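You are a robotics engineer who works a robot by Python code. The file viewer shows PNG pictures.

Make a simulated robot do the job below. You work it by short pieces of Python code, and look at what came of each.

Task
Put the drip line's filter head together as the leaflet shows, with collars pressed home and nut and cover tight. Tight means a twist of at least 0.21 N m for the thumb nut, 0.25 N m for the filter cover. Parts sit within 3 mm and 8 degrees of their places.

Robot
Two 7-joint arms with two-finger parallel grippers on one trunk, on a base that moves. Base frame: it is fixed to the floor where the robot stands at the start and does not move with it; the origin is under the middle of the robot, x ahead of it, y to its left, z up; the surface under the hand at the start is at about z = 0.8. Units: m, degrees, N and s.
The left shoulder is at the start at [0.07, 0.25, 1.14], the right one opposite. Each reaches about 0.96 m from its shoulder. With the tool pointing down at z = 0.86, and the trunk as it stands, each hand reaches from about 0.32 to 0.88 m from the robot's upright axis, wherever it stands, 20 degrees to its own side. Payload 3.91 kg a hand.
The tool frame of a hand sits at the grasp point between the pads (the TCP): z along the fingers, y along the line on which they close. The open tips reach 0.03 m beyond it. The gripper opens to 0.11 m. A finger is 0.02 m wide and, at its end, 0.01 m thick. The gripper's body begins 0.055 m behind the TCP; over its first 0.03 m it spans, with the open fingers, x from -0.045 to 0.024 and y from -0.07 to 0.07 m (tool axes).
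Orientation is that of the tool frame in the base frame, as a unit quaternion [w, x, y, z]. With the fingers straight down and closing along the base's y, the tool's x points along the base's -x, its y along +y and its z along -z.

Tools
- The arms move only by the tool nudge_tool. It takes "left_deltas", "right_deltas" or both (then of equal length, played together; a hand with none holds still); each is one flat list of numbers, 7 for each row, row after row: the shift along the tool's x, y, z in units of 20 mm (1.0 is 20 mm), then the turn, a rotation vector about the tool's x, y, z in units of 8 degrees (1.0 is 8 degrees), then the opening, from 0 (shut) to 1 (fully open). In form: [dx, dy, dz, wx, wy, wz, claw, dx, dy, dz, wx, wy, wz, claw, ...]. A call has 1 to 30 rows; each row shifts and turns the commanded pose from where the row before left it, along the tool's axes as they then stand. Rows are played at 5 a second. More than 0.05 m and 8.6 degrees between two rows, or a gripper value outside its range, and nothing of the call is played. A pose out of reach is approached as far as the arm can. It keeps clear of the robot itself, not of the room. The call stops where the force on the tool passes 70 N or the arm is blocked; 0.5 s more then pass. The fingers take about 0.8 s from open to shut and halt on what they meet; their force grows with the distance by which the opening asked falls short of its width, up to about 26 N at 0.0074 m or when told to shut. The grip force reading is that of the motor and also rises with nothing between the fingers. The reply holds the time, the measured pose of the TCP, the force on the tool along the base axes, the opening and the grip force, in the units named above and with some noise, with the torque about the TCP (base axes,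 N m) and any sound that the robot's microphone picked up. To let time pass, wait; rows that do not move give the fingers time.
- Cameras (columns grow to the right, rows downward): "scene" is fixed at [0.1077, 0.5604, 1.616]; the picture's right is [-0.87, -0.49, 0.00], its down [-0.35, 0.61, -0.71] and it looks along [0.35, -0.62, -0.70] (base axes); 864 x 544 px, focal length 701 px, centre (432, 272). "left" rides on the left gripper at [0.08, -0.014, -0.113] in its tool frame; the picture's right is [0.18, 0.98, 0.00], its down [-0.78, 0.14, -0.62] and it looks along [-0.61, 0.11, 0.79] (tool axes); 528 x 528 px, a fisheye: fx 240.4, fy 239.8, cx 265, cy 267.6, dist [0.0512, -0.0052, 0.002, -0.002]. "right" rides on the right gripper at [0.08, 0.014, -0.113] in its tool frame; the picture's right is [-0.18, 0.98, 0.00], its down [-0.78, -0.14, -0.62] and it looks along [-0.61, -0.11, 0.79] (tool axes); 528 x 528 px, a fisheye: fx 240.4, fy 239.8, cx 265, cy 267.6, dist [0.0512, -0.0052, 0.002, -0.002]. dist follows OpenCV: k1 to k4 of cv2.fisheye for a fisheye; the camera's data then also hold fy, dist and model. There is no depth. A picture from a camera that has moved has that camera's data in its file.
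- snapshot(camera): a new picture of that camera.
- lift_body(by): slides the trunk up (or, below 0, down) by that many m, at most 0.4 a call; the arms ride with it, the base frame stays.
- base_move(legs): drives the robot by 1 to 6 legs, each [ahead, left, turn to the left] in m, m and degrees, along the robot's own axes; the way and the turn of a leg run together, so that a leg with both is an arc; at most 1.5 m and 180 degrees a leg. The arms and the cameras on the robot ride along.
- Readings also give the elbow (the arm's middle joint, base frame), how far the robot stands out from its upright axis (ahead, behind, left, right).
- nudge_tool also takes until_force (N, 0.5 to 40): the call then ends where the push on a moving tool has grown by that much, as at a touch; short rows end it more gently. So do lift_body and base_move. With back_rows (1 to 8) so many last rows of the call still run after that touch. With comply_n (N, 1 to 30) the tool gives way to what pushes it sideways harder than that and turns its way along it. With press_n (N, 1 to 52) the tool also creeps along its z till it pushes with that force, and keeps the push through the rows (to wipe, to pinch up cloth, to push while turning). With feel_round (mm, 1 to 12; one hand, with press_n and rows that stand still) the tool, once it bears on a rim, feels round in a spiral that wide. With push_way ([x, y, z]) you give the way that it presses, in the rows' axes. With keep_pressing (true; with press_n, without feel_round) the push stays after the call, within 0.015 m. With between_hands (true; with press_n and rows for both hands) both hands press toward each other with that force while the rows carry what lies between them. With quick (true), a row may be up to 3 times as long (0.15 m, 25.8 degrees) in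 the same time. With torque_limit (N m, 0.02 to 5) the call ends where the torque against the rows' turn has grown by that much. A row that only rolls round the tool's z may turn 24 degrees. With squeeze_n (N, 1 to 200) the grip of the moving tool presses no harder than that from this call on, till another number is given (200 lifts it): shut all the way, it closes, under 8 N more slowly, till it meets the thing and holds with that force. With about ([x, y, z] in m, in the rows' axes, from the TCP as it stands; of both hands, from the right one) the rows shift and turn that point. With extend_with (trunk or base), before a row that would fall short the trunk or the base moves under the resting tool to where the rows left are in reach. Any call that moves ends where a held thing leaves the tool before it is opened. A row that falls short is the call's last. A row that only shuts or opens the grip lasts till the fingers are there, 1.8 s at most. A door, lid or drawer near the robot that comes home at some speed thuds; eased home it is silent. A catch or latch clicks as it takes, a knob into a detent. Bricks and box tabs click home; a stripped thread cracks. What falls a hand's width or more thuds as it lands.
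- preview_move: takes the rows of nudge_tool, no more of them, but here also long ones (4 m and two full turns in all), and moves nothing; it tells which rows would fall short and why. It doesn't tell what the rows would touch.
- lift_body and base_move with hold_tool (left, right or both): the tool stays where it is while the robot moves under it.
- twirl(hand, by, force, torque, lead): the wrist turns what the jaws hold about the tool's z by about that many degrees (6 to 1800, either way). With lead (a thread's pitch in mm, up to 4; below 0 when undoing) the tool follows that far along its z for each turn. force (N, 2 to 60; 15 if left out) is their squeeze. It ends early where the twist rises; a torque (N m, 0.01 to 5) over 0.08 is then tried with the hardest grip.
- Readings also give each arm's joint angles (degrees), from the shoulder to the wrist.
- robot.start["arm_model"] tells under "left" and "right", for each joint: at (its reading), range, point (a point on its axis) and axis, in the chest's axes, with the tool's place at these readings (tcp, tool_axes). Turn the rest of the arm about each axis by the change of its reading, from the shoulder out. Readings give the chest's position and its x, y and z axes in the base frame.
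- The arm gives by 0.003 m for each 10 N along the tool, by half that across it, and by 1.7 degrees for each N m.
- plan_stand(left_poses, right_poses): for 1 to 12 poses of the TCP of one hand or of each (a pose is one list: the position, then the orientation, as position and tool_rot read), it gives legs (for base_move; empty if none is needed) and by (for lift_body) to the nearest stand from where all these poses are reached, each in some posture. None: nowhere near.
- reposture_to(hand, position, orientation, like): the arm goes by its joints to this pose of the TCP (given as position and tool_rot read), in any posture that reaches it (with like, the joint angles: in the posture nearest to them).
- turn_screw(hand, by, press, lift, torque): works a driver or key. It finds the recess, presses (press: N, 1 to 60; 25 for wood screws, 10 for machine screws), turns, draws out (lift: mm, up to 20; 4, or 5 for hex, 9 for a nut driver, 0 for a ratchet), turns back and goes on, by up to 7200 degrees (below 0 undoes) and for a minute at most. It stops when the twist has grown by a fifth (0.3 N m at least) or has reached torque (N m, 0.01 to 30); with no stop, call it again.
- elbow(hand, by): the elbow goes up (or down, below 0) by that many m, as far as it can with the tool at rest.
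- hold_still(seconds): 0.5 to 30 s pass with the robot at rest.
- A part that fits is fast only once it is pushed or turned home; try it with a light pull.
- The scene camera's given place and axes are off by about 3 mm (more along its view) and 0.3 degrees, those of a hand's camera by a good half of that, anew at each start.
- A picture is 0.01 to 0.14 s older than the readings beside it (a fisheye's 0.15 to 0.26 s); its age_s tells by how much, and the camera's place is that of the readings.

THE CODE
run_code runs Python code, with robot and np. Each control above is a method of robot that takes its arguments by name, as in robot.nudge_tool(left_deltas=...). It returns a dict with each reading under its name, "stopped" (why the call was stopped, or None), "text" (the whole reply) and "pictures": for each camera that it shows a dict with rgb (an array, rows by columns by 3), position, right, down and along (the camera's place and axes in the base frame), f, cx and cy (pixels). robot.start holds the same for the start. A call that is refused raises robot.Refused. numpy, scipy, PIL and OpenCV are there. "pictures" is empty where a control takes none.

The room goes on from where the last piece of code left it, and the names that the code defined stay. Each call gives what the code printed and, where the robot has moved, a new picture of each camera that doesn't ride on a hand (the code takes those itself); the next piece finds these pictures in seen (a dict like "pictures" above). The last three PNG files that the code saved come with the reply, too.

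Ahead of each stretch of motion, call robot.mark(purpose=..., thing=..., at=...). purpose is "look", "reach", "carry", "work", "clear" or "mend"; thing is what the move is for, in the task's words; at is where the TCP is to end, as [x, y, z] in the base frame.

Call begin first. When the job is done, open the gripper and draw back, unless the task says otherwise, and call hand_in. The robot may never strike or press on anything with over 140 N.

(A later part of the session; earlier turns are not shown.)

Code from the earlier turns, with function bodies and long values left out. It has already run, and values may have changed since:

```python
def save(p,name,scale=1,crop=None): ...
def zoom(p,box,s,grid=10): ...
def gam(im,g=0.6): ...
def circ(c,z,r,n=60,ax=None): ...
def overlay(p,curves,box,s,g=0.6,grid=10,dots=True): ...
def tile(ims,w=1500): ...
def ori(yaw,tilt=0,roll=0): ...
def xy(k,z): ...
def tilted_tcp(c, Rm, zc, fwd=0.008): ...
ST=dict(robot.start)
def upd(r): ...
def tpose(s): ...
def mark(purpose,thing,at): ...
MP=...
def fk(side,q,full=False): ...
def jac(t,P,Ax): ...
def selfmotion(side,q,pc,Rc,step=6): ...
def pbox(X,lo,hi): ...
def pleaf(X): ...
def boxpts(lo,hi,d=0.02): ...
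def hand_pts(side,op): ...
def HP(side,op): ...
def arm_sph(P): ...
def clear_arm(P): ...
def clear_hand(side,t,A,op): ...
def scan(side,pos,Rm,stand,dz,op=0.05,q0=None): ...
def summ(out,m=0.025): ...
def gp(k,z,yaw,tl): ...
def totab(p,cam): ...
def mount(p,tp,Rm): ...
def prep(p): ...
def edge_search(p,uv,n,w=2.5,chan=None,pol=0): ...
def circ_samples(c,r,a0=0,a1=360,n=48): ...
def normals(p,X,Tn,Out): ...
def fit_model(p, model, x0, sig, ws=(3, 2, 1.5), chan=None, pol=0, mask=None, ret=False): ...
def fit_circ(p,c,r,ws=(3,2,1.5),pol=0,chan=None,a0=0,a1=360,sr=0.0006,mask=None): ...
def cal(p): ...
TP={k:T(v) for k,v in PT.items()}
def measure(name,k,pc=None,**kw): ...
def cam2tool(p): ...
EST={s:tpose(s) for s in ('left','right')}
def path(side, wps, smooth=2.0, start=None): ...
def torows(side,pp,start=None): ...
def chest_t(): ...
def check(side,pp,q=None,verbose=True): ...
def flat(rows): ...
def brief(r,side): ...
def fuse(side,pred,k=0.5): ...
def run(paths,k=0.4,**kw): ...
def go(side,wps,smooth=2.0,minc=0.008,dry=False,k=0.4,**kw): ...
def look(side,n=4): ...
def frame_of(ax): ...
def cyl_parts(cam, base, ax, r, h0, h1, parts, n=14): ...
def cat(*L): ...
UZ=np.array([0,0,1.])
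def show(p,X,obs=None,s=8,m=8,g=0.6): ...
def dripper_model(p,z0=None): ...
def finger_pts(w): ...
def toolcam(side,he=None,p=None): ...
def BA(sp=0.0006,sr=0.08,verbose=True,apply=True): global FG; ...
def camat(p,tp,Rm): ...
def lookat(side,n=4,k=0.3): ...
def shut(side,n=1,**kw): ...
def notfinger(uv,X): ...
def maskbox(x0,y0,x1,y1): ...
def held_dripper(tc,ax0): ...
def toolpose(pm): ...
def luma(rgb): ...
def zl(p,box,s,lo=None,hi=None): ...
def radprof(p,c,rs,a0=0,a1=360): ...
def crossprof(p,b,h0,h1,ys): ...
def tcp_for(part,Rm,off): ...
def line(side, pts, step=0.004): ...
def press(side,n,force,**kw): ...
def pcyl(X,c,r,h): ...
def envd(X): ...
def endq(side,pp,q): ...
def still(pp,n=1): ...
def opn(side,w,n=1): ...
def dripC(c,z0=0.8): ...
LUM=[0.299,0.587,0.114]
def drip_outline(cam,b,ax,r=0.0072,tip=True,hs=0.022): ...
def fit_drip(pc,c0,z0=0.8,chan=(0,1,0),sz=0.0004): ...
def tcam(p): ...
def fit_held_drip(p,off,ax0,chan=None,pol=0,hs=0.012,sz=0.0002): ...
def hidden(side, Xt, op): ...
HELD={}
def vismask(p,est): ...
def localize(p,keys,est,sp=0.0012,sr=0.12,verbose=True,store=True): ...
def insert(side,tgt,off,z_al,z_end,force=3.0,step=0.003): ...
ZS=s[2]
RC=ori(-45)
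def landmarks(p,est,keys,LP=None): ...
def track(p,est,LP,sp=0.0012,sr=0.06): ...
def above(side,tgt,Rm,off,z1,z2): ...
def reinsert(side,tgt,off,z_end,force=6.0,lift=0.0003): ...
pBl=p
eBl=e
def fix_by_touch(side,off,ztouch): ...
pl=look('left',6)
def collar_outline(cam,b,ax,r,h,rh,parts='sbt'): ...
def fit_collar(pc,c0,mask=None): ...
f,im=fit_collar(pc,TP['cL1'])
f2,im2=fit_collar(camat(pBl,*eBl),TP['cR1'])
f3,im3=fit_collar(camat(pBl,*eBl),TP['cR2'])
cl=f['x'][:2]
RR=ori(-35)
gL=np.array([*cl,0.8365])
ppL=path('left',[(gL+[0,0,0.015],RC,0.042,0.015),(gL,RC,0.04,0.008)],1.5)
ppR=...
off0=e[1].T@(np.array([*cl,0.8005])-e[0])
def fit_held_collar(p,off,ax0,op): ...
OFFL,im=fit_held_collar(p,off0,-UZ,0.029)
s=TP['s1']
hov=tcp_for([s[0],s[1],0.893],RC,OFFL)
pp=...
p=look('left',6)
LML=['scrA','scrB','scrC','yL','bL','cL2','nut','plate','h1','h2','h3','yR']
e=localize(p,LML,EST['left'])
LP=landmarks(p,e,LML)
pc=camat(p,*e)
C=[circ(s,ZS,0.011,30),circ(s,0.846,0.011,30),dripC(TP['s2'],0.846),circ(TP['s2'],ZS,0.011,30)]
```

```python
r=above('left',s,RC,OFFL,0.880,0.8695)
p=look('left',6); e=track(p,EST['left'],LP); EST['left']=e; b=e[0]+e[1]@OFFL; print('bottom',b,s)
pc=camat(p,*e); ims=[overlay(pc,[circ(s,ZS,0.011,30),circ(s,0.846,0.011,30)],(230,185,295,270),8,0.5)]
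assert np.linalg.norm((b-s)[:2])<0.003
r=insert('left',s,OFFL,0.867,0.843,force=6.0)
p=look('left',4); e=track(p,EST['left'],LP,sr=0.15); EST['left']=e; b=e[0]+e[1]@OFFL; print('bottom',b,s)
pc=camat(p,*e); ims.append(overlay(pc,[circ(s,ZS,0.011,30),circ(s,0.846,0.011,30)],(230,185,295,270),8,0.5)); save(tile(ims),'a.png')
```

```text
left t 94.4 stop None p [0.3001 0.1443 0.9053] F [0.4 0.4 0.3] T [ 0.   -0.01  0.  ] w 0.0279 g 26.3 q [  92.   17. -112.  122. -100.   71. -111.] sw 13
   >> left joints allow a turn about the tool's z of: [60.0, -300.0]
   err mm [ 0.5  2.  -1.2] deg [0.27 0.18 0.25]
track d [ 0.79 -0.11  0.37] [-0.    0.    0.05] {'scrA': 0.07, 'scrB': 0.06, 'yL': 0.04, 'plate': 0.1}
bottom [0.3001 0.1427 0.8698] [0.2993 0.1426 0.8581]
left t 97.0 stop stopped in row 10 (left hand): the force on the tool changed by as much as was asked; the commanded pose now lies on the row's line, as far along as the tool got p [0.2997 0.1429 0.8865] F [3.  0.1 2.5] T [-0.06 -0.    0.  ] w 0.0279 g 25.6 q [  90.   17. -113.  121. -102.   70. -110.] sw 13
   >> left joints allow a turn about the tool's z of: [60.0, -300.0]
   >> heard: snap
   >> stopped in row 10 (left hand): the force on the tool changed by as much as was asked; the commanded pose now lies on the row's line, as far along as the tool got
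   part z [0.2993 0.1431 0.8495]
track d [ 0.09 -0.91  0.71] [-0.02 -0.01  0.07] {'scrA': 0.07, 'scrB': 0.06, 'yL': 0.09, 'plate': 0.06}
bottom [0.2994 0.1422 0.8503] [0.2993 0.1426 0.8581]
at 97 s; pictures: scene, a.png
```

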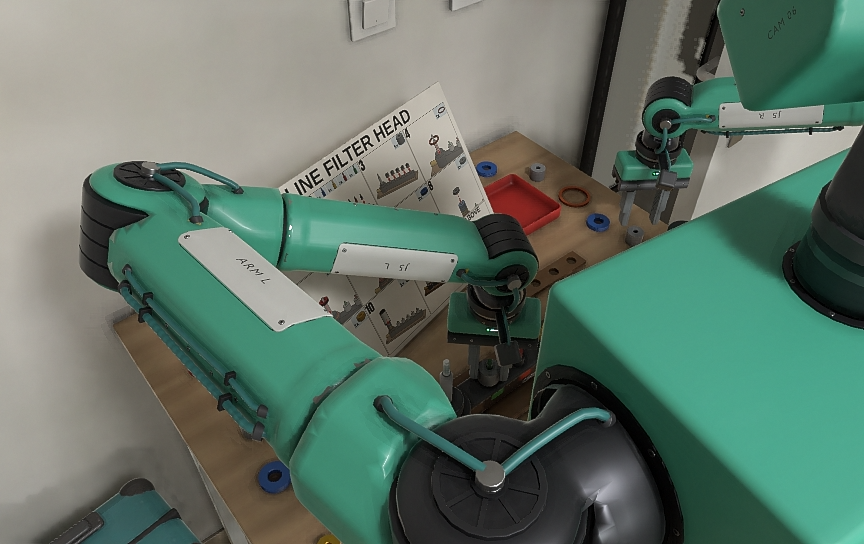

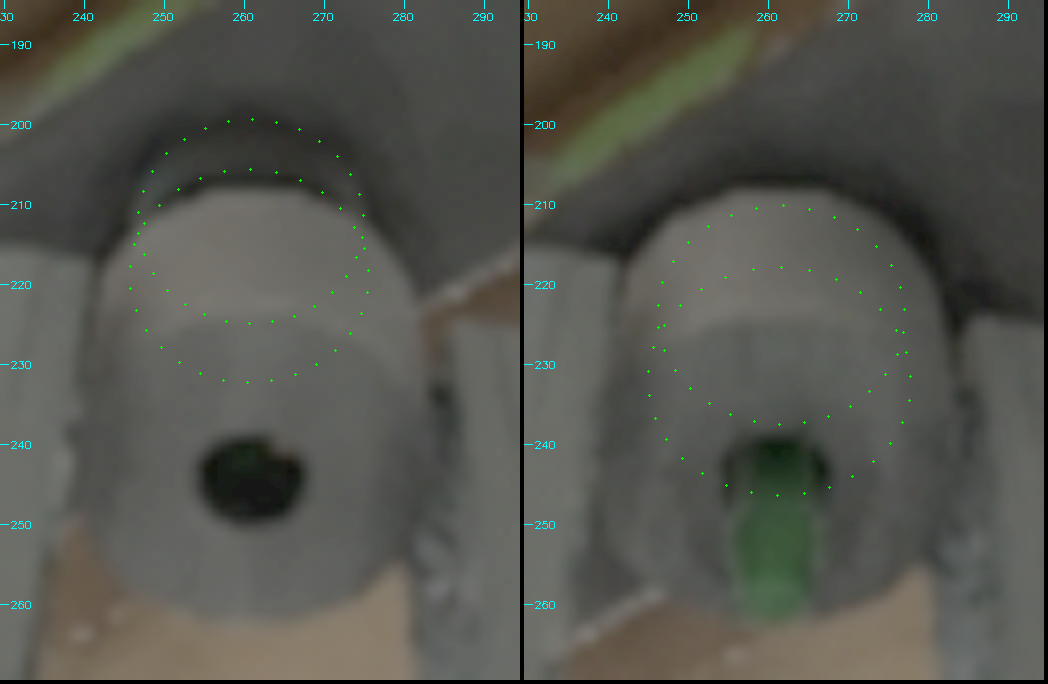

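```python
mark('work','collar',EST['left'][0]-[0,0,0.001])
r=press('left',5,18)
p=look('left',4); e=track(p,EST['left'],LP,sr=0.3); EST['left']=e; bb,im=fit_held_collar(p,OFFL,-UZ,0.029); print('bottom',e[0]+e[1]@OFFL,e[0]+e[1]@bb)
save(im,'a.png')
```

```text
left t 98.2 stop None p [0.2996 0.1429 0.8865] F [ 1.9  2.3 18.6] T [ 0.07  0.03 -0.03] w 0.0279 g 25.9 q [  90.   17. -113.  121. -102.   70. -110.] sw 13
   >> left joints allow a turn about the tool's z of: [60.0, -300.0]
track d [ 0.   -0.99  0.84] [0.01 0.   0.  ] {'scrA': 0.04, 'scrB': 0.06, 'yL': 0.08, 'plate': 0.04}
held [0.0008 0.0001 0.0369] [0.0145 0.0043] 0.28
bottom [0.2993 0.1421 0.8504] [0.2992 0.1424 0.8504]
at 98 s; pictures: scene, a.png
```

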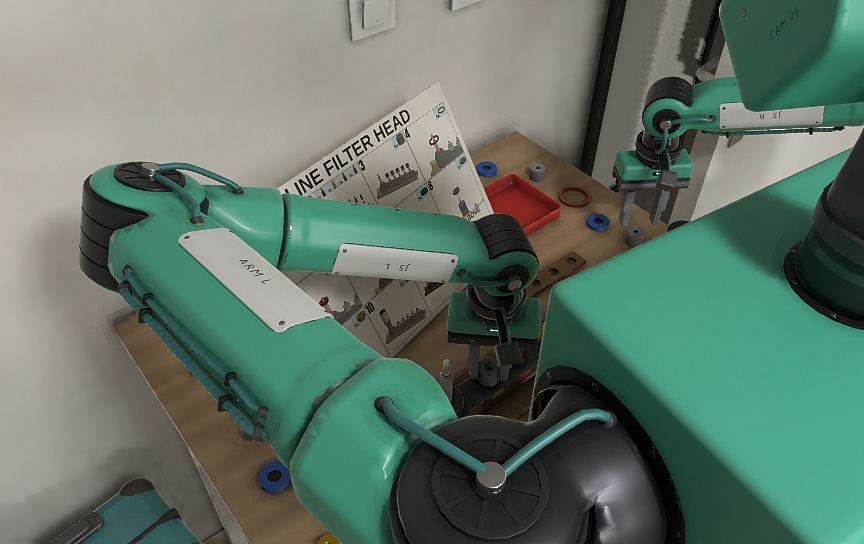

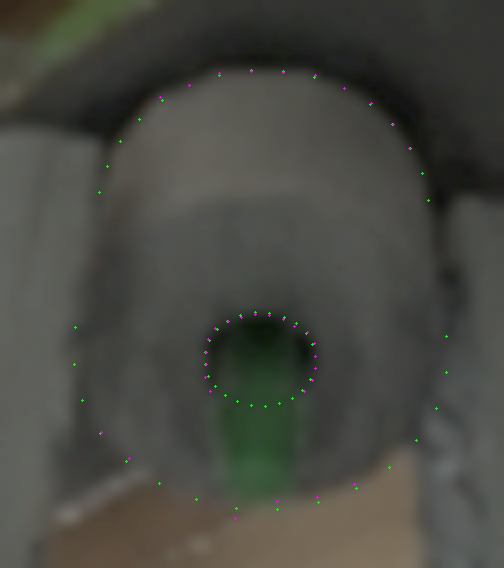

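```python
p0,Rm=EST['left']
rows=[[0,0,-0.0033/0.02,0,0,0,0]]*2+[[0.]*7]*3
r=upd(robot.nudge_tool(left_deltas=flat(rows))); brief(r,'left')
p=look('left',4); e=track(p,EST['left'],LP,sr=0.3); EST['left']=e; print('bottom',e[0]+e[1]@OFFL)
```

```text
left t 99.2 stop None p [0.2996 0.1429 0.8865] F [ 2.8 -0.3  1.7] T [-0.07 -0.05  0.  ] w 0.0279 g 25.5 q [  90.   17. -113.  121. -103.   70. -110.] sw 13
   >> left joints allow a turn about the tool's z of: [60.0, -300.0]
track d [ 0.1  -0.    0.21] [-0.03  0.04  0.04] {'scrA': 0.06, 'scrB': 0.04, 'yL': 0.09, 'plate': 0.04}
bottom [0.2994 0.1421 0.8506]
at 99 s; pictures: scene
```

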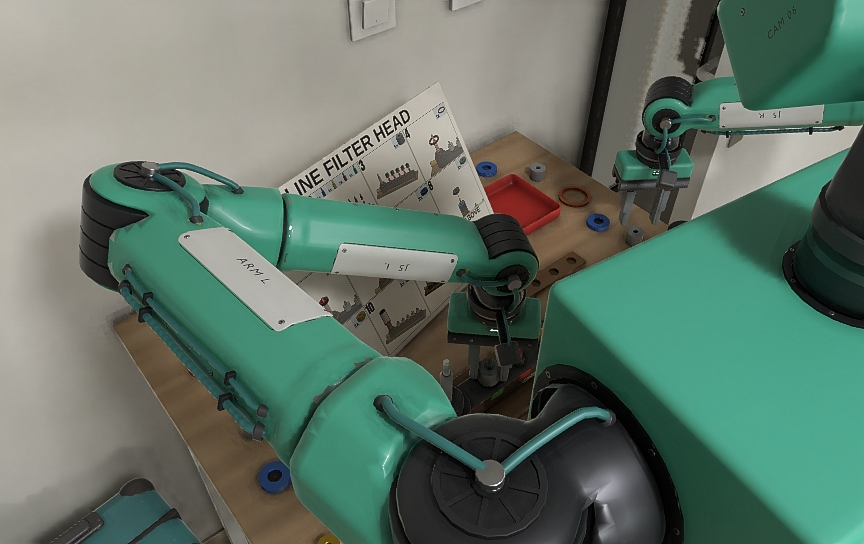

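```python
rows=[[0,0,-0.002/0.02,0,0,0,0]]+[[0.]*7]*3
r=upd(robot.nudge_tool(left_deltas=flat(rows))); brief(r,'left')
p=look('left',4); e=track(p,EST['left'],LP,sr=0.3); EST['left']=e; print('bottom',e[0]+e[1]@OFFL)
pr=look('right',6); LMR=['cR1','bR1','cR2','bR2','yR','h6','h5','h4','scrC']
EST['right']=tpose('right'); er=localize(pr,LMR,EST['right']); EST['right']=er
f,im=fit_collar(camat(pr,*er),TP['cR1']); save(im,'a.png'); save(pr,'r.png',2)
```

```text
left t 100.1 stop None p [0.2996 0.1429 0.8865] F [ 3.  -1.1 -3.1] T [-0.03 -0.06 -0.05] w 0.0279 g 26.5 q [  90.   17. -113.  121. -103.   70. -110.] sw 13
   >> left joints allow a turn about the tool's z of: [60.0, -300.0]
track d [0.   0.12 0.05] [-0.06 -0.02  0.02] {'scrA': 0.03, 'scrB': 0.03, 'yL': 0.11, 'plate': 0.05}
bottom [0.2994 0.1422 0.8506]
loc d [ 0.68  0.09 -0.3 ] [-0.03  0.04 -0.06] {'cR1': 0.06, 'yR': 0.61, 'h6': 0.27, 'h5': 0.16}
collar [ 0.3855 -0.2778  0.8003  0.0144  0.0221  0.0042] 0.26
at 100 s; pictures: scene, a.png, r.png
```

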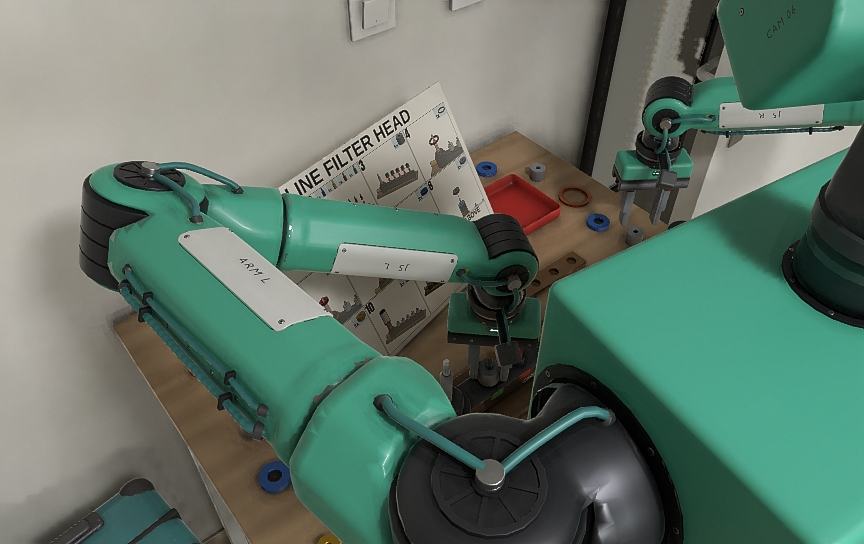

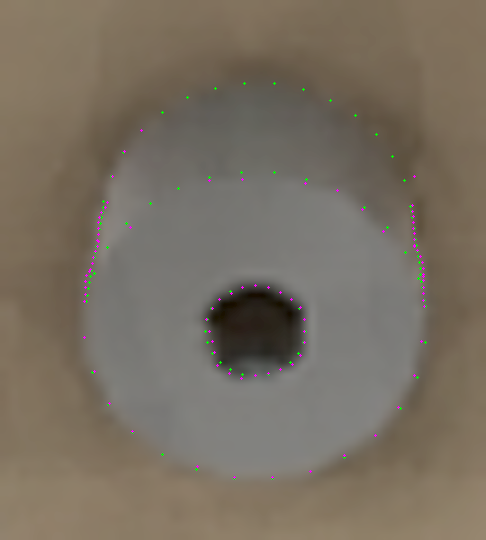

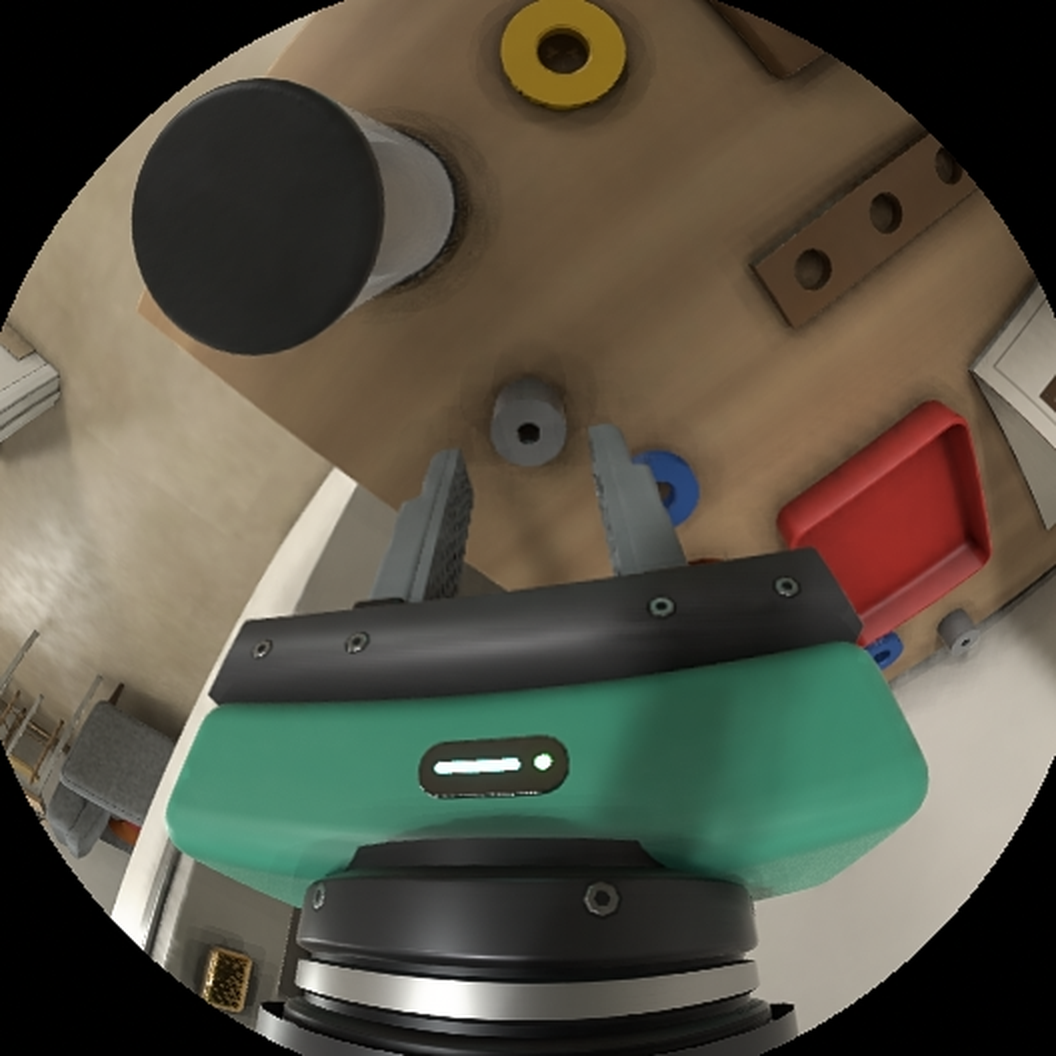

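```python
def evalg(side,k,zc,op,opts,q0=None):
    c,Cx=chest_t(); rg=MP[side][5]
    for yw,tl in opts:
        Rm=ori(yw,tl); g=tilted_tcp(TP[k],Rm,zc,0.01*np.cos(np.radians(tl))*0.8)
        pp=path(side,[(g+[0,0,0.08],Rm,None),(g,Rm,None)]); q=endq(side,pp,np.array(ST[side+'_joint angles'])); t,A,P,_=fk(side,q,True); err=np.linalg.norm(Cx@t+c-g)
        ca=clear_arm(P@Cx.T+c); ch={}
        for dz in (0,0.04):
            for kk,v in clear_hand(side,g+[0,0,dz],Rm,op).items(): ch[kk]=min(v,ch.get(kk,9))
        a=min(ca,key=ca.get); h=min(ch,key=ch.get)
        print(' ',k,yw,tl,'arm %s %.3f hand %s %.3f'%(a,ca[a],h,ch[h]),'err %.3f'%err,q.round(),'margin %d'%np.minimum(q-rg[:,0],rg[:,1]-q).min())
evalg('left','cL2',0.806,0.04,[(0,0),(-30,0),(-45,0),(-30,12),(-45,12),(0,12)])
evalg('left','rL',0.801,0.056,[(0,0),(-20,0),(-30,10),(20,0)])
evalg('left','plate',0.801,0.056,[(0,0),(-45,10),(-45,15),(-55,15),(-35,20)])
evalg('left','yL',0.801,0.056,[(0,0),(-30,0),(-45,0)])
evalg('left','bL',0.801,0.056,[(0,0),(-30,0)])
evalg('right','cR2',0.806,0.04,[(-35,0),(-35,10),(-25,15)])
evalg('right','cR3',0.806,0.04,[(0,25),(-5,25),(5,25),(8,28),(0,20)])
evalg('right','bR2',0.801,0.056,[(0,10),(-10,15),(-20,18),(0,18)])
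evalg('right','bR1',0.801,0.056,[(-35,0),(-50,0)])
TP['ring'][:2]=TP['ring'][:2]+[-0.002,0.002]
evalg('right','ring',0.80,0.075,[(-35,0),(-50,0),(-70,0)])
```

```text
cL2 0 0 arm leaf 0.048 hand leaf 0.020 err 0.000 [  90.   55. -120.  110. -101.   62. -114.] margin 26
  cL2 -30 0 arm leaf 0.048 hand leaf 0.012 err 0.000 [  92.   54. -123.  110. -101.   60. -144.] margin 24
  cL2 -45 0 arm leaf 0.048 hand leaf 0.022 err 0.000 [  92.   54. -124.  110. -100.   60. -159.] margin 13
  cL2 -30 12 arm leaf 0.089 hand leaf 0.026 err 0.000 [  92.   60. -124.  116. -115.   51. -137.] margin 22
  cL2 -45 12 arm leaf 0.091 hand leaf 0.042 err 0.000 [  92.   61. -125.  115. -110.   49. -156.] margin 16
  cL2 0 12 arm leaf 0.077 hand leaf 0.021 err 0.000 [  90.   58. -122.  117. -120.   58. -102.] margin 24
  rL 0 0 arm leaf 0.051 hand leaf 0.050 err 0.000 [  87.   44. -115.   81.  -88.   63. -135.] margin 31
  rL -20 0 arm leaf 0.050 hand leaf 0.053 err 0.000 [  87.   44. -116.   81.  -88.   62. -155.] margin 17
  rL -30 10 arm leaf 0.054 hand leaf 0.056 err 0.000 [  88.   49. -117.   89.  -95.   52. -160.] margin 12
  rL 20 0 arm leaf 0.051 hand leaf 0.019 err 0.000 [  86.   44. -114.   81.  -88.   63. -115.] margin 32
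  plate 0 0 arm leaf 0.018 hand leaf 0.014 err 0.000 [  89.   49. -118.   97.  -95.   61. -123.] margin 29
  plate -45 10 arm leaf 0.048 hand leaf 0.013 err 0.000 [  90.   54. -121.  102. -100.   50. -165.] margin 7
  plate -45 15 arm leaf 0.064 hand leaf 0.019 err 0.000 [  90.   56. -121.  104. -103.   45. -164.] margin 8
  plate -55 15 arm leaf 0.066 hand leaf 0.025 err 0.002 [ 107.   46. -147.  104.  -92.   29. -172.] margin 0
  plate -35 20 arm leaf 0.074 hand leaf 0.019 err 0.000 [  90.   58. -122.  108. -114.   42. -146.] margin 24
  yL 0 0 arm leaf 0.085 hand leaf 0.033 err 0.000 [  87.   49. -121.  123. -111.   64.  -92.] margin 21
  yL -30 0 arm leaf 0.085 hand leaf 0.039 err 0.000 [  89.   48. -124.  123. -111.   62. -122.] margin 21
  yL -45 0 arm leaf 0.085 hand leaf 0.032 err 0.000 [  90.   47. -125.  123. -111.   61. -136.] margin 21
  bL 0 0 arm leaf 0.111 hand leaf 0.051 err 0.000 [  90.   62. -125.  123. -110.   61. -106.] margin 21
  bL -30 0 arm leaf 0.110 hand leaf 0.072 err 0.000 [  92.   61. -127.  123. -110.   60. -135.] margin 19
  cR2 -35 0 arm door 0.048 hand wall 0.063 err 0.000 [  75.   31.  -90.   46.  -94.   75. -137.] margin 34
  cR2 -35 10 arm door 0.037 hand wall 0.075 err 0.000 [  75.   36.  -91.   59. -104.   68. -127.] margin 45
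  cR2 -25 15 arm door 0.030 hand wall 0.091 err 0.000 [  74.   39.  -92.   65. -108.   64. -132.] margin 39
  cR3 0 25 arm leaf 0.028 hand wall 0.024 err 0.000 [  73.   23.  -90.   50. -108.   52. -155.] margin 16
  cR3 -5 25 arm leaf 0.020 hand leaf 0.018 err 0.000 [  74.   22.  -91.   50. -111.   53. -148.] margin 23
  cR3 5 25 arm leaf 0.036 hand wall 0.021 err 0.000 [  73.   23.  -89.   49. -106.   51. -162.] margin 9
  cR3 8 28 arm leaf 0.040 hand wall 0.020 err 0.000 [  73.   25.  -89.   52. -106.   48. -164.] margin 7
  cR3 0 20 arm leaf 0.033 hand wall 0.019 err 0.000 [  74.   19.  -89.   43. -104.   57. -161.] margin 11
  bR2 0 10 arm wall 0.047 hand wall 0.034 err 0.000 [  75.   21.  -90.   36.  -96.   66. -172.] margin 0
  bR2 -10 15 arm wall 0.065 hand wall 0.031 err 0.000 [  74.   25.  -90.   45. -102.   62. -155.] margin 17
  bR2 -20 18 arm leaf 0.069 hand wall 0.025 err 0.000 [  74.   25.  -91.   49. -108.   61. -139.] margin 32
  bR2 0 18 arm wall 0.077 hand wall 0.047 err 0.000 [  73.   27.  -89.   48. -102.   58. -164.] margin 7
  bR1 -35 0 arm door 0.036 hand cover 0.075 err 0.000 [  72.   56.  -93.   91. -101.   72. -116.] margin 42
  bR1 -50 0 arm door 0.036 hand door 0.071 err 0.000 [  72.   56.  -93.   91. -101.   72. -101.] margin 42
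  ring -35 0 arm door 0.017 hand door 0.105 err 0.000 [  73.   46.  -92.   72.  -97.   73. -126.] margin 41
  ring -50 0 arm door 0.017 hand door 0.107 err 0.000 [  73.   46.  -91.   72.  -97.   73. -111.] margin 41
  ring -70 0 arm door 0.017 hand door 0.095 err 0.000 [ 73.  47. -91.  72. -98.  74. -91.] margin 41
at 100 s; pictures: none, as the robot has not moved
```

```python
cr=f['x'][:2]; HELD['left']=None
mark('clear','collar',EST['left'][0]+[0,0,0.045])
r=opn('left',0.04); fuse('left',None)
RL2=ori(-45,12); gL=tilted_tcp(TP['cL2'],RL2,0.806,0.008)
ppL=still(path('left',[(EST['left'][0]+[0,0,0.045],None,None,0.02),([0.355,0.19,0.955],None,None),([0.365,0.35,0.95],RL2,None),([0.43,0.42,0.92],RL2,None),(gL+[0,0,0.06],RL2,0.042,0.025),(gL+[0,0,0.04],RL2,None,0.015)]),2); assert check('left',ppL)>0.008
gR=np.array([*cr,0.8365])
ppR=path('right',[(gR+[0,0,0.015],RR,0.042,0.015),(gR,RR,0.04,0.008)],1.5)
mark('reach','collars',gR)
r=run({'left':ppL,'right':ppR})
r=shut('right'); assert 0.026<ST['right_gripper_width']<0.03
p=look('right',6); e=localize(p,[k for k in LMR if k!='cR1'],EST['right'],store=False); EST['right']=e
off0=e[1].T@(np.array([*cr,0.8005])-e[0]); print(off0)
OFFR,im=fit_held_collar(p,off0,-UZ,0.029); HELD['right']=(OFFR,-UZ,0.0145,0.0225)
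pl=look('left',6); el=localize(pl,['bL','cL2','plate','rL','yL','nut'],EST['left']); EST['left']=el
f,im2=fit_collar(camat(pl,*el),TP['cL2']); cl=f['x'][:2]
save(tile([im,im2]),'a.png'); save(pl,'l.png',2)
```

```text
left t 101.1 stop None p [0.2985 0.1425 0.8875] F [-0.6 -0.2 -0.2] T [ 0.01  0.   -0.01] w 0.0397 g 0.1 q [  90.   17. -113.  121. -102.   70. -110.] sw 13
   >> left joints allow a turn about the tool's z of: [60.0, -300.0]
left 19 rows; ikerr 0.0002 {'hand-leaf': (0.053, 18), 'hand-mani': (0.017, 0), 'hand-spindle': (0.019, 6), 'hand-fbase': (0.015, 0)} q [  94.   63. -121.  118. -106.   54. -158.] sw 17
left t 105.0 stop None p [0.4563 0.4238 0.8796] F [-0.3  0.2 -0.5] T [0.01 0.01 0.03] w 0.0419 g 0.0 q [  94.   64. -120.  118. -107.   55. -158.] sw 16
   >> left joints allow a turn about the tool's z of: [10.0, -330.0]
   >> right joints allow a turn about the tool's z of: [280.0, -60.0]
   err mm [1.5 1.5 2.2] deg [ 0.34 -0.12 -0.09]
right t 105.0 stop None p [ 0.3832 -0.2771  0.837 ] F [-1.  -1.1  0.2] T [-0.02  0.    0.  ] w 0.0408 g 0.1 q [  71.   65.  -95.  103. -103.   71. -113.] sw 8
   >> left joints allow a turn about the tool's z of: [10.0, -330.0]
   >> right joints allow a turn about the tool's z of: [280.0, -60.0]
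   err mm [-2.2  0.7  0.5] deg [ 0.03  0.23 -0.04]
right t 105.6 stop None p [ 0.3833 -0.2767  0.837 ] F [0.9 0.9 0.2] T [ 0.02 -0.02 -0.01] w 0.0274 g 26.3 q [  71.   65.  -95.  103. -103.   71. -113.] sw 8
   >> right joints allow a turn about the tool's z of: [280.0, -60.0]
loc d [-0.08  0.13  0.18] [ 0.01 -0.    0.  ] {'h6': 0.02, 'h5': 0.03}
[-0.0015  0.0003  0.0365]
held [-0.0014 -0.0004  0.0365] [0.0143 0.0043] 0.2
loc d [-0.1  -1.04  1.89] [ 0.02 -0.02 -0.01] {'bL': 0.19, 'cL2': 0.06, 'yL': 0.18}
collar [0.4581 0.4192 0.8003 0.0144 0.0226 0.004 ] 0.28
at 106 s; pictures: scene, a.png, l.png
```

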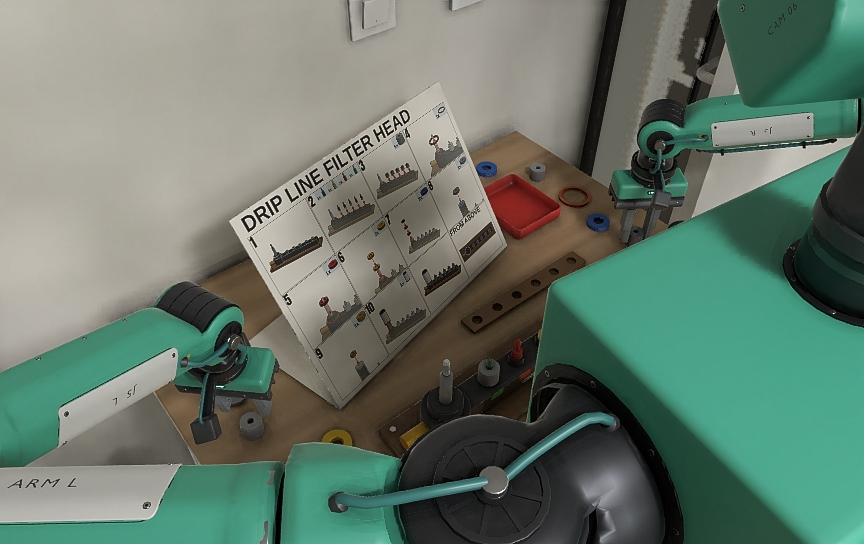

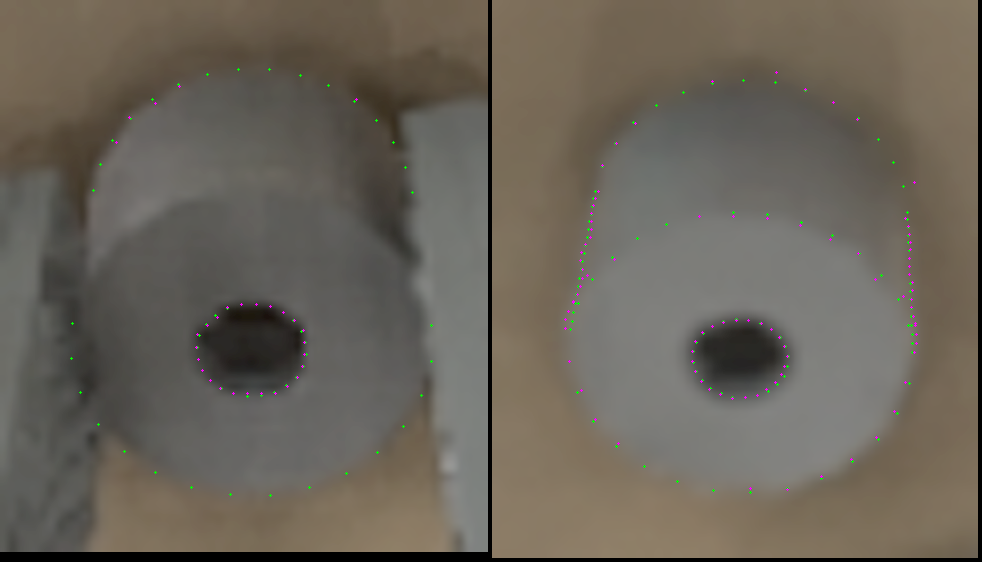

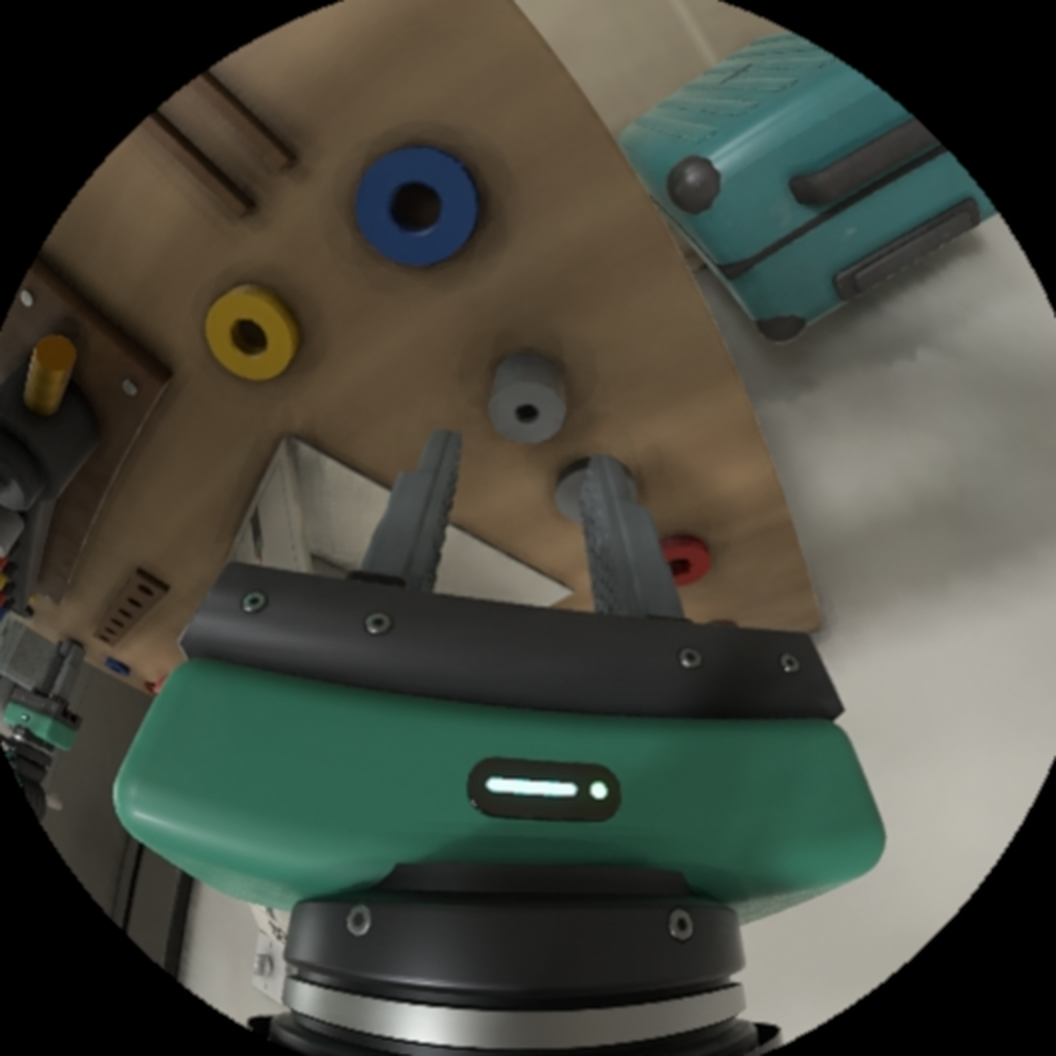

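```python
s=TP['s5']; hov=tcp_for([s[0],s[1],0.894],RR,OFFR)
gL=tilted_tcp(cl,RL2,0.8055,0.008)
ppL=path('left',[(gL+[0,0,0.015],RL2,0.042,0.015),(gL,RL2,0.04,0.008)],1.5); assert check('left',ppL)>0.008
ppR=still(path('right',[(EST['right'][0]+[0,0,0.05],None,None,0.022),([0.365,-0.18,0.94],None,None),(hov+[0.005,-0.01,0.02],RR,None,0.03),(hov+[0,0,0.012],RR,None,0.015),(hov,RR,None,0.012)]),2); assert check('right',ppR)>0.008
mark('carry','collar',tcp_for([s[0],s[1],0.8504],RR,OFFR))
r=run({'left':ppL,'right':ppR})
r=shut('left'); assert 0.026<ST['left_gripper_width']<0.03
p=look('left',6); e=localize(p,['bL','yL','plate','rL'],EST['left'],store=False); EST['left']=e
off0=e[1].T@(np.array([*cl,0.8005])-e[0]); AXL=e[1].T@UZ; print(off0)
OFFL,im=fit_held_collar(p,off0,AXL,0.029); HELD['left']=(OFFL,AXL,0.0145,0.0225)
LMR2=['scrA','scrB','scrC','yR','h1','h2','h3','h4','h5','h6','bR1']
p=look('right',6); e=localize(p,LMR2,EST['right']); EST['right']=e; LP=landmarks(p,e,LMR2); pc=camat(p,*e)
OFFR,im2=fit_held_collar(p,OFFR,-UZ,0.029)
def sockC(k): return [circ(TP[k],ZS,0.011,30),circ(TP[k],0.846,0.011,30),circ(TP[k],0.8865,0.0022,10),circ(TP[k],0.868,0.007,20)]
save(tile([im,im2,overlay(pc,sockC('s5')+sockC('s4'),(235,140,345,240),6,0.5)]),'a.png')
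```

```text
left 6 rows; ikerr 0.0002 {'hand-leaf': (0.042, 5)} q [  89.   61. -121.  115. -110.   50. -156.] sw 19
right 16 rows; ikerr 0.0001 {'arm-door': (0.056, 1), 'hand-door': (0.048, 2), 'hand-mani': (0.054, 13), 'hand-cover': (0.037, 0)} q [  77.   52.  -93.  131. -105.   85.  -74.] sw 0
left t 109.4 stop None p [0.4538 0.4254 0.8358] F [ 0.7  0.3 -0.5] T [0.02 0.02 0.01] w 0.0397 g 0.0 q [  89.   62. -121.  116. -111.   51. -157.] sw 19
   >> left joints allow a turn about the tool's z of: [20.0, -330.0]
   >> right joints allow a turn about the tool's z of: [250.0, -100.0]
   err mm [-1.2  3.1 -1.1] deg [-0.13 -0.15 -0.18]
right t 109.4 stop None p [ 0.2992 -0.0626  0.9296] F [-0.5 -0.4 -0.1] T [ 0.01 -0.02 -0.02] w 0.0263 g 26.5 q [  77.   53.  -92.  131. -104.   86.  -74.] sw 0
   >> left joints allow a turn about the tool's z of: [20.0, -330.0]
   >> right joints allow a turn about the tool's z of: [250.0, -100.0]
   err mm [ 0.8  1.3 -0.9] deg [ 0.01  0.11 -0.04]
left t 110.7 stop None p [0.4535 0.4261 0.8369] F [0.7 0.2 0.4] T [-0.   -0.02  0.01] w 0.0262 g 26.1 q [  89.   62. -121.  116. -111.   51. -157.] sw 18
   >> left joints allow a turn about the tool's z of: [20.0, -330.0]
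loc d [-0.46 -0.67  0.17] [-0.    0.    0.07] {'bL': 0.13, 'yL': 0.17}
[ 0.0016 -0.      0.0367]
held [0.0008 0.     0.0369] [0.014  0.0041] 0.17
loc d [ 0.78 -0.58 -0.25] [-0.01  0.    0.01] {'scrC': 0.02, 'h1': 0.04, 'h2': 0.09, 'h3': 0.1}
held [-0.0011 -0.0002  0.0365] [0.0143 0.0042] 0.24
at 111 s; pictures: scene, a.png
```

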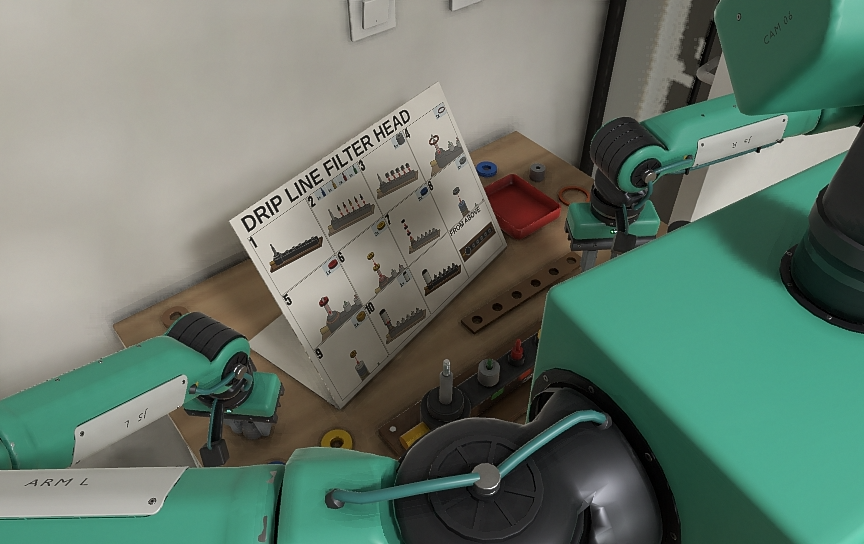

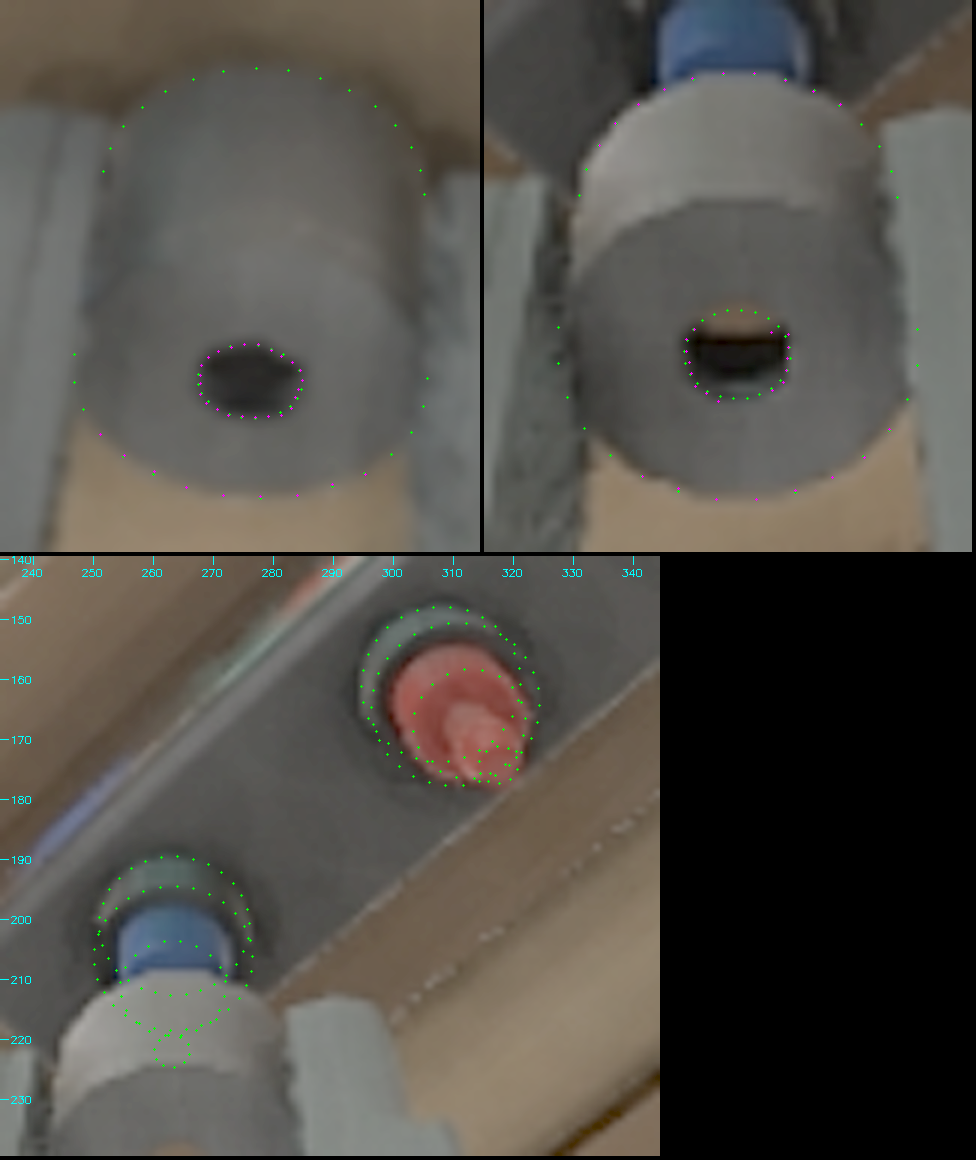

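```python
def seat_collar(side,k,Rm,off,LP):
    s=TP[k]
    r=above(side,s,Rm,off,0.880,0.8695)
    p=look(side,6); e=track(p,EST[side],LP); EST[side]=e; b=e[0]+e[1]@off; print('bottom',b,s)
    assert np.linalg.norm((b-s)[:2])<0.003
    mark('work','collar',tcp_for([s[0],s[1],0.8504],Rm,off))
    r=insert(side,s,off,0.867,0.843,force=10.0)
    p=look(side,4); e=track(p,EST[side],LP,sr=0.15); EST[side]=e; b=e[0]+e[1]@off; print('bottom',b,s)
    save(gam(zoom(p,(225,180,305,275),7),.5),'a.png'); return r,b
r,b=seat_collar('right','s5',RR,OFFR,LP)
```

```text
right t 111.8 stop None p [ 0.2971 -0.0643  0.9054] F [-0.   0.6 -0.4] T [-0.    0.01 -0.01] w 0.0263 g 25.8 q [  74.   53.  -94.  131. -108.   84.  -74.] sw 0
   >> right joints allow a turn about the tool's z of: [250.0, -100.0]
   err mm [-1.4 -0.  -0.6] deg [ 0.07 -0.36 -0.04]
track d [ 0.32 -0.14  1.64] [ 0.   -0.03 -0.08] {'scrC': 0.17, 'h1': 0.1, 'h2': 0.04, 'h3': 0.23}
bottom [ 0.2995 -0.0652  0.8711] [ 0.2993 -0.065   0.8581]
right t 114.0 stop stopped in row 8 (right hand): the force on the tool changed by as much as was asked; the commanded pose now lies on the row's line, as far along as the tool got p [ 0.2976 -0.0647  0.8945] F [ 0.8  1.5 -0.7] T [0.09 0.   0.  ] w 0.0263 g 26.1 q [  73.   53.  -94.  130. -110.   83.  -74.] sw 0
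   >> right joints allow a turn about the tool's z of: [250.0, -100.0]
   >> stopped in row 8 (right hand): the force on the tool changed by as much as was asked; the commanded pose now lies on the row's line, as far along as the tool got
   part z [ 0.2986 -0.0655  0.858 ]
track d [ 0.77 -0.02  0.15] [-0.04 -0.03  0.05] {'scrC': 0.02, 'h1': 0.01, 'h2': 0.11, 'h3': 0.15}
bottom [ 0.2994 -0.0655  0.8582] [ 0.2993 -0.065   0.8581]
at 114 s; pictures: scene, a.png
```

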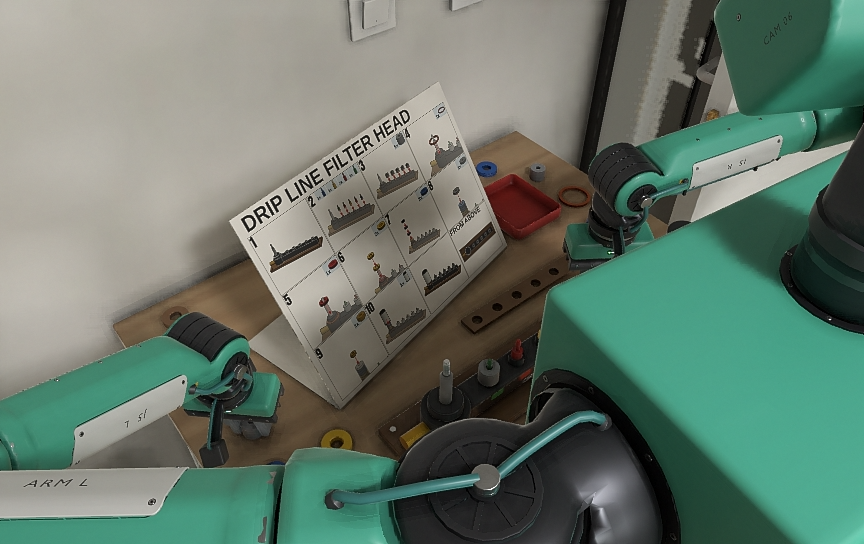

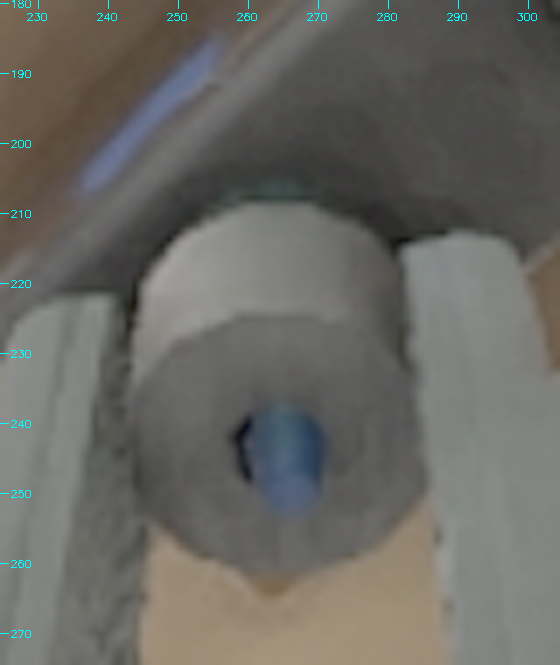

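```python
def nudge_in(side,d,depth,force,comply=2):
    p0,Rm=EST[side]; d=np.array([d[0],d[1],0])
    pp=line(side,[p0+d+[0,0,0.0003],p0+d+[0,0,-0.0007],p0+d+[0,0,-depth]],0.003)
    kw=dict(comply_n=comply) if comply else {}
    return run({side:pp},until_force=force,**kw)
r=nudge_in('right',[0.0002,0.0007],0.015,10.0)
p=look('right',4); e=track(p,EST['right'],LP,sr=0.15); EST['right']=e; b=e[0]+e[1]@OFFR; print('bottom',b,TP['s5'])
save(gam(zoom(p,(225,180,305,275),7),.5),'a.png')
```

```text
right t 115.9 stop stopped in row 7 (right hand): the force on the tool changed by as much as was asked; the commanded pose now lies on the row's line, as far along as the tool got p [ 0.2977 -0.0637  0.8874] F [-0.7  0.7  4. ] T [0.02 0.18 0.  ] w 0.0263 g 26.3 q [  72.   52.  -94.  129. -110.   83.  -74.] sw 0
   >> right joints allow a turn about the tool's z of: [260.0, -100.0]
   >> heard: snap
   >> stopped in row 7 (right hand): the force on the tool changed by as much as was asked; the commanded pose now lies on the row's line, as far along as the tool got
track d [ 0.67 -0.43 -0.75] [-0.04 -0.07 -0.11] {'scrC': 0.05, 'h1': 0.08, 'h2': 0.12, 'h3': 0.19}
bottom [ 0.2992 -0.0649  0.8502] [ 0.2993 -0.065   0.8581]
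at 116 s; pictures: scene, a.png
```

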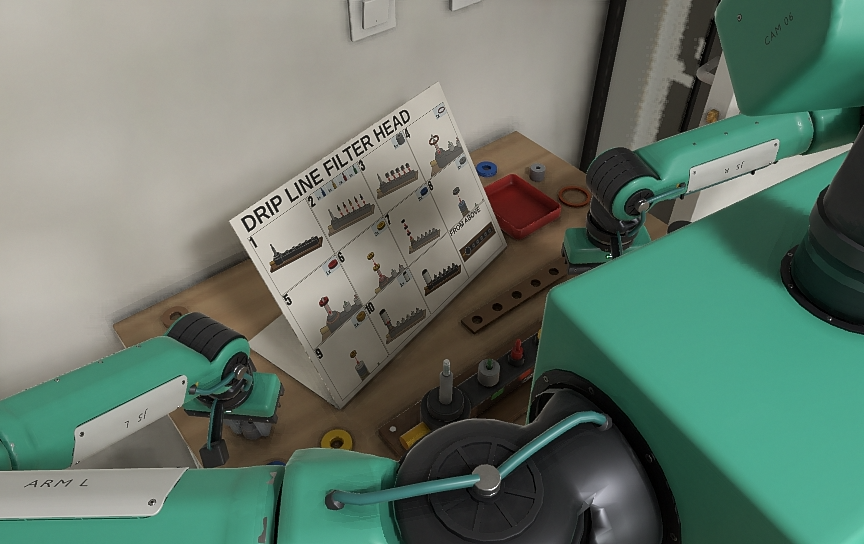

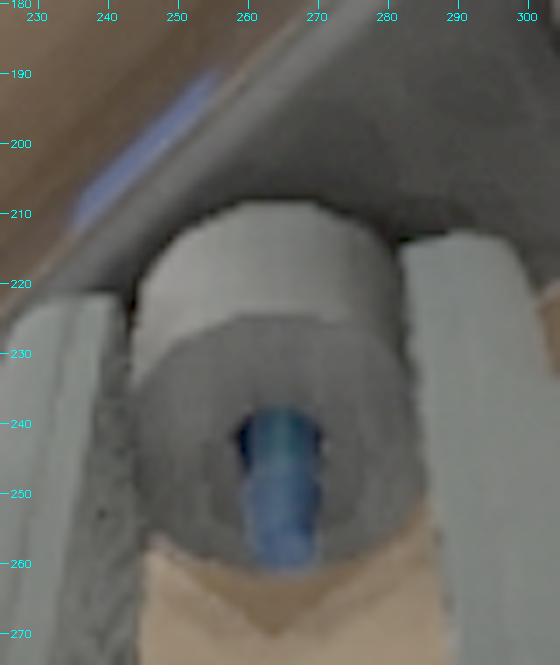

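```python
HELD['right']=None
mark('clear','collar',EST['right'][0]+[0,0,0.045])
r=opn('right',0.038); fuse('right',None)
RR=ori(-35); gR=np.array(xy('cR2',0.8365))
ppR=still(path('right',[(EST['right'][0]+[0,0,0.045],None,None,0.02),([0.42,-0.16,0.945],None,0.042),([0.60,-0.245,0.93],None,None),(gR+[0,0,0.06],RR,None,0.025),(gR+[0,0,0.04],RR,None,0.015)]),2); cR=check('right',ppR)
s=TP['s2']; RP=ori(-40,12); hov=tcp_for([s[0],s[1],0.894],RP,OFFL)
ppL=still(path('left',[(EST['left'][0]+[0,0,0.05],None,None,0.022),([0.375,0.39,0.93],None,None),([0.36,0.25,0.965],RP,None),([0.35,0.14,0.962],RP,None),(hov+[0,0,0.016],RP,None,0.025),(hov,RP,None,0.012)]),2); cL=check('left',ppL)
assert min(cL,cR)>0.01
mark('carry','collar',tcp_for([s[0],s[1],0.8504],RP,OFFL))
r=run({'left':ppL,'right':ppR})
LML=['scrA','scrB','scrC','yL','bL','nut','plate','h1','h2','h3','h4','yR']
p=look('left',6); e=localize(p,LML,EST['left']); EST['left']=e; LP=landmarks(p,e,LML); pc=camat(p,*e)
OFFL,im=fit_held_collar(p,OFFL,AXL,0.029); save(p,'l.png',2)
save(tile([im,overlay(pc,sockC('s2')+sockC('s3'),(190,170,300,270),7,0.5)]),'a.png')
c_,Cx=chest_t(); print(clear_arm(fk('right',ST['right_joint angles'],True)[2]@Cx.T+c_))
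```

```text
right t 117.3 stop None p [ 0.2975 -0.064   0.8878] F [-0.1 -0.   0.1] T [-0.01  0.04  0.  ] w 0.0385 g 0.1 q [  72.   52.  -94.  129. -110.   83.  -74.] sw 0
   >> right joints allow a turn about the tool's z of: [260.0, -100.0]
right 20 rows; ikerr 0.0001 {'arm-door': (0.034, 11), 'hand-wall': (0.064, 16), 'hand-mani': (0.017, 0)} q [  77.   33.  -88.   50.  -95.   79. -136.] sw 0
left 21 rows; ikerr 0.0001 {'hand-leaf': (0.045, 0), 'hand-mani': (0.053, 20), 'hand-spindle': (0.037, 10), 'hand-fbase': (0.066, 10)} q [  92.   13. -108.  123. -111.   73.  -97.] sw 10
left t 122.4 stop None p [0.2928 0.096  0.9297] F [-0.8  0.2 -0.7] T [-0.01  0.01 -0.01] w 0.0262 g 26.4 q [  90.   13. -108.  124. -113.   73.  -96.] sw 10
   >> left joints allow a turn about the tool's z of: [80.0, -290.0]
   >> right joints allow a turn about the tool's z of: [310.0, -30.0]
   err mm [-1.2  0.9 -0.6] deg [-0.28  0.15 -0.3 ]
right t 122.4 stop None p [ 0.6211 -0.278   0.8787] F [ 0.5 -0.  -0.3] T [ 0.01 -0.02 -0.01] w 0.0423 g 0.2 q [  77.   34.  -88.   52.  -95.   79. -135.] sw 0
   >> left joints allow a turn about the tool's z of: [80.0, -290.0]
   >> right joints allow a turn about the tool's z of: [310.0, -30.0]
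   err mm [1.5 0.5 2.2] deg [-0.16 -0.33  0.12]
loc d [-0.6  -0.73  1.27] [-0.11  0.01  0.  ] {'scrA': 0.0, 'scrC': 0.04, 'yR': 0.39}
held [0.0009 0.0001 0.0368] [0.0147 0.0041] 0.2
{'door': 0.038857786329983525, 'leaf': 0.1587133981497881, 'wall': 0.08888305335061503, 'mani': 0.31026012068001685, 'spindle': 0.448986747118623, 'fbase': 0.46938398508936435, 'cover': 0.18958441147448113}
at 122 s; pictures: scene, l.png, a.png
```

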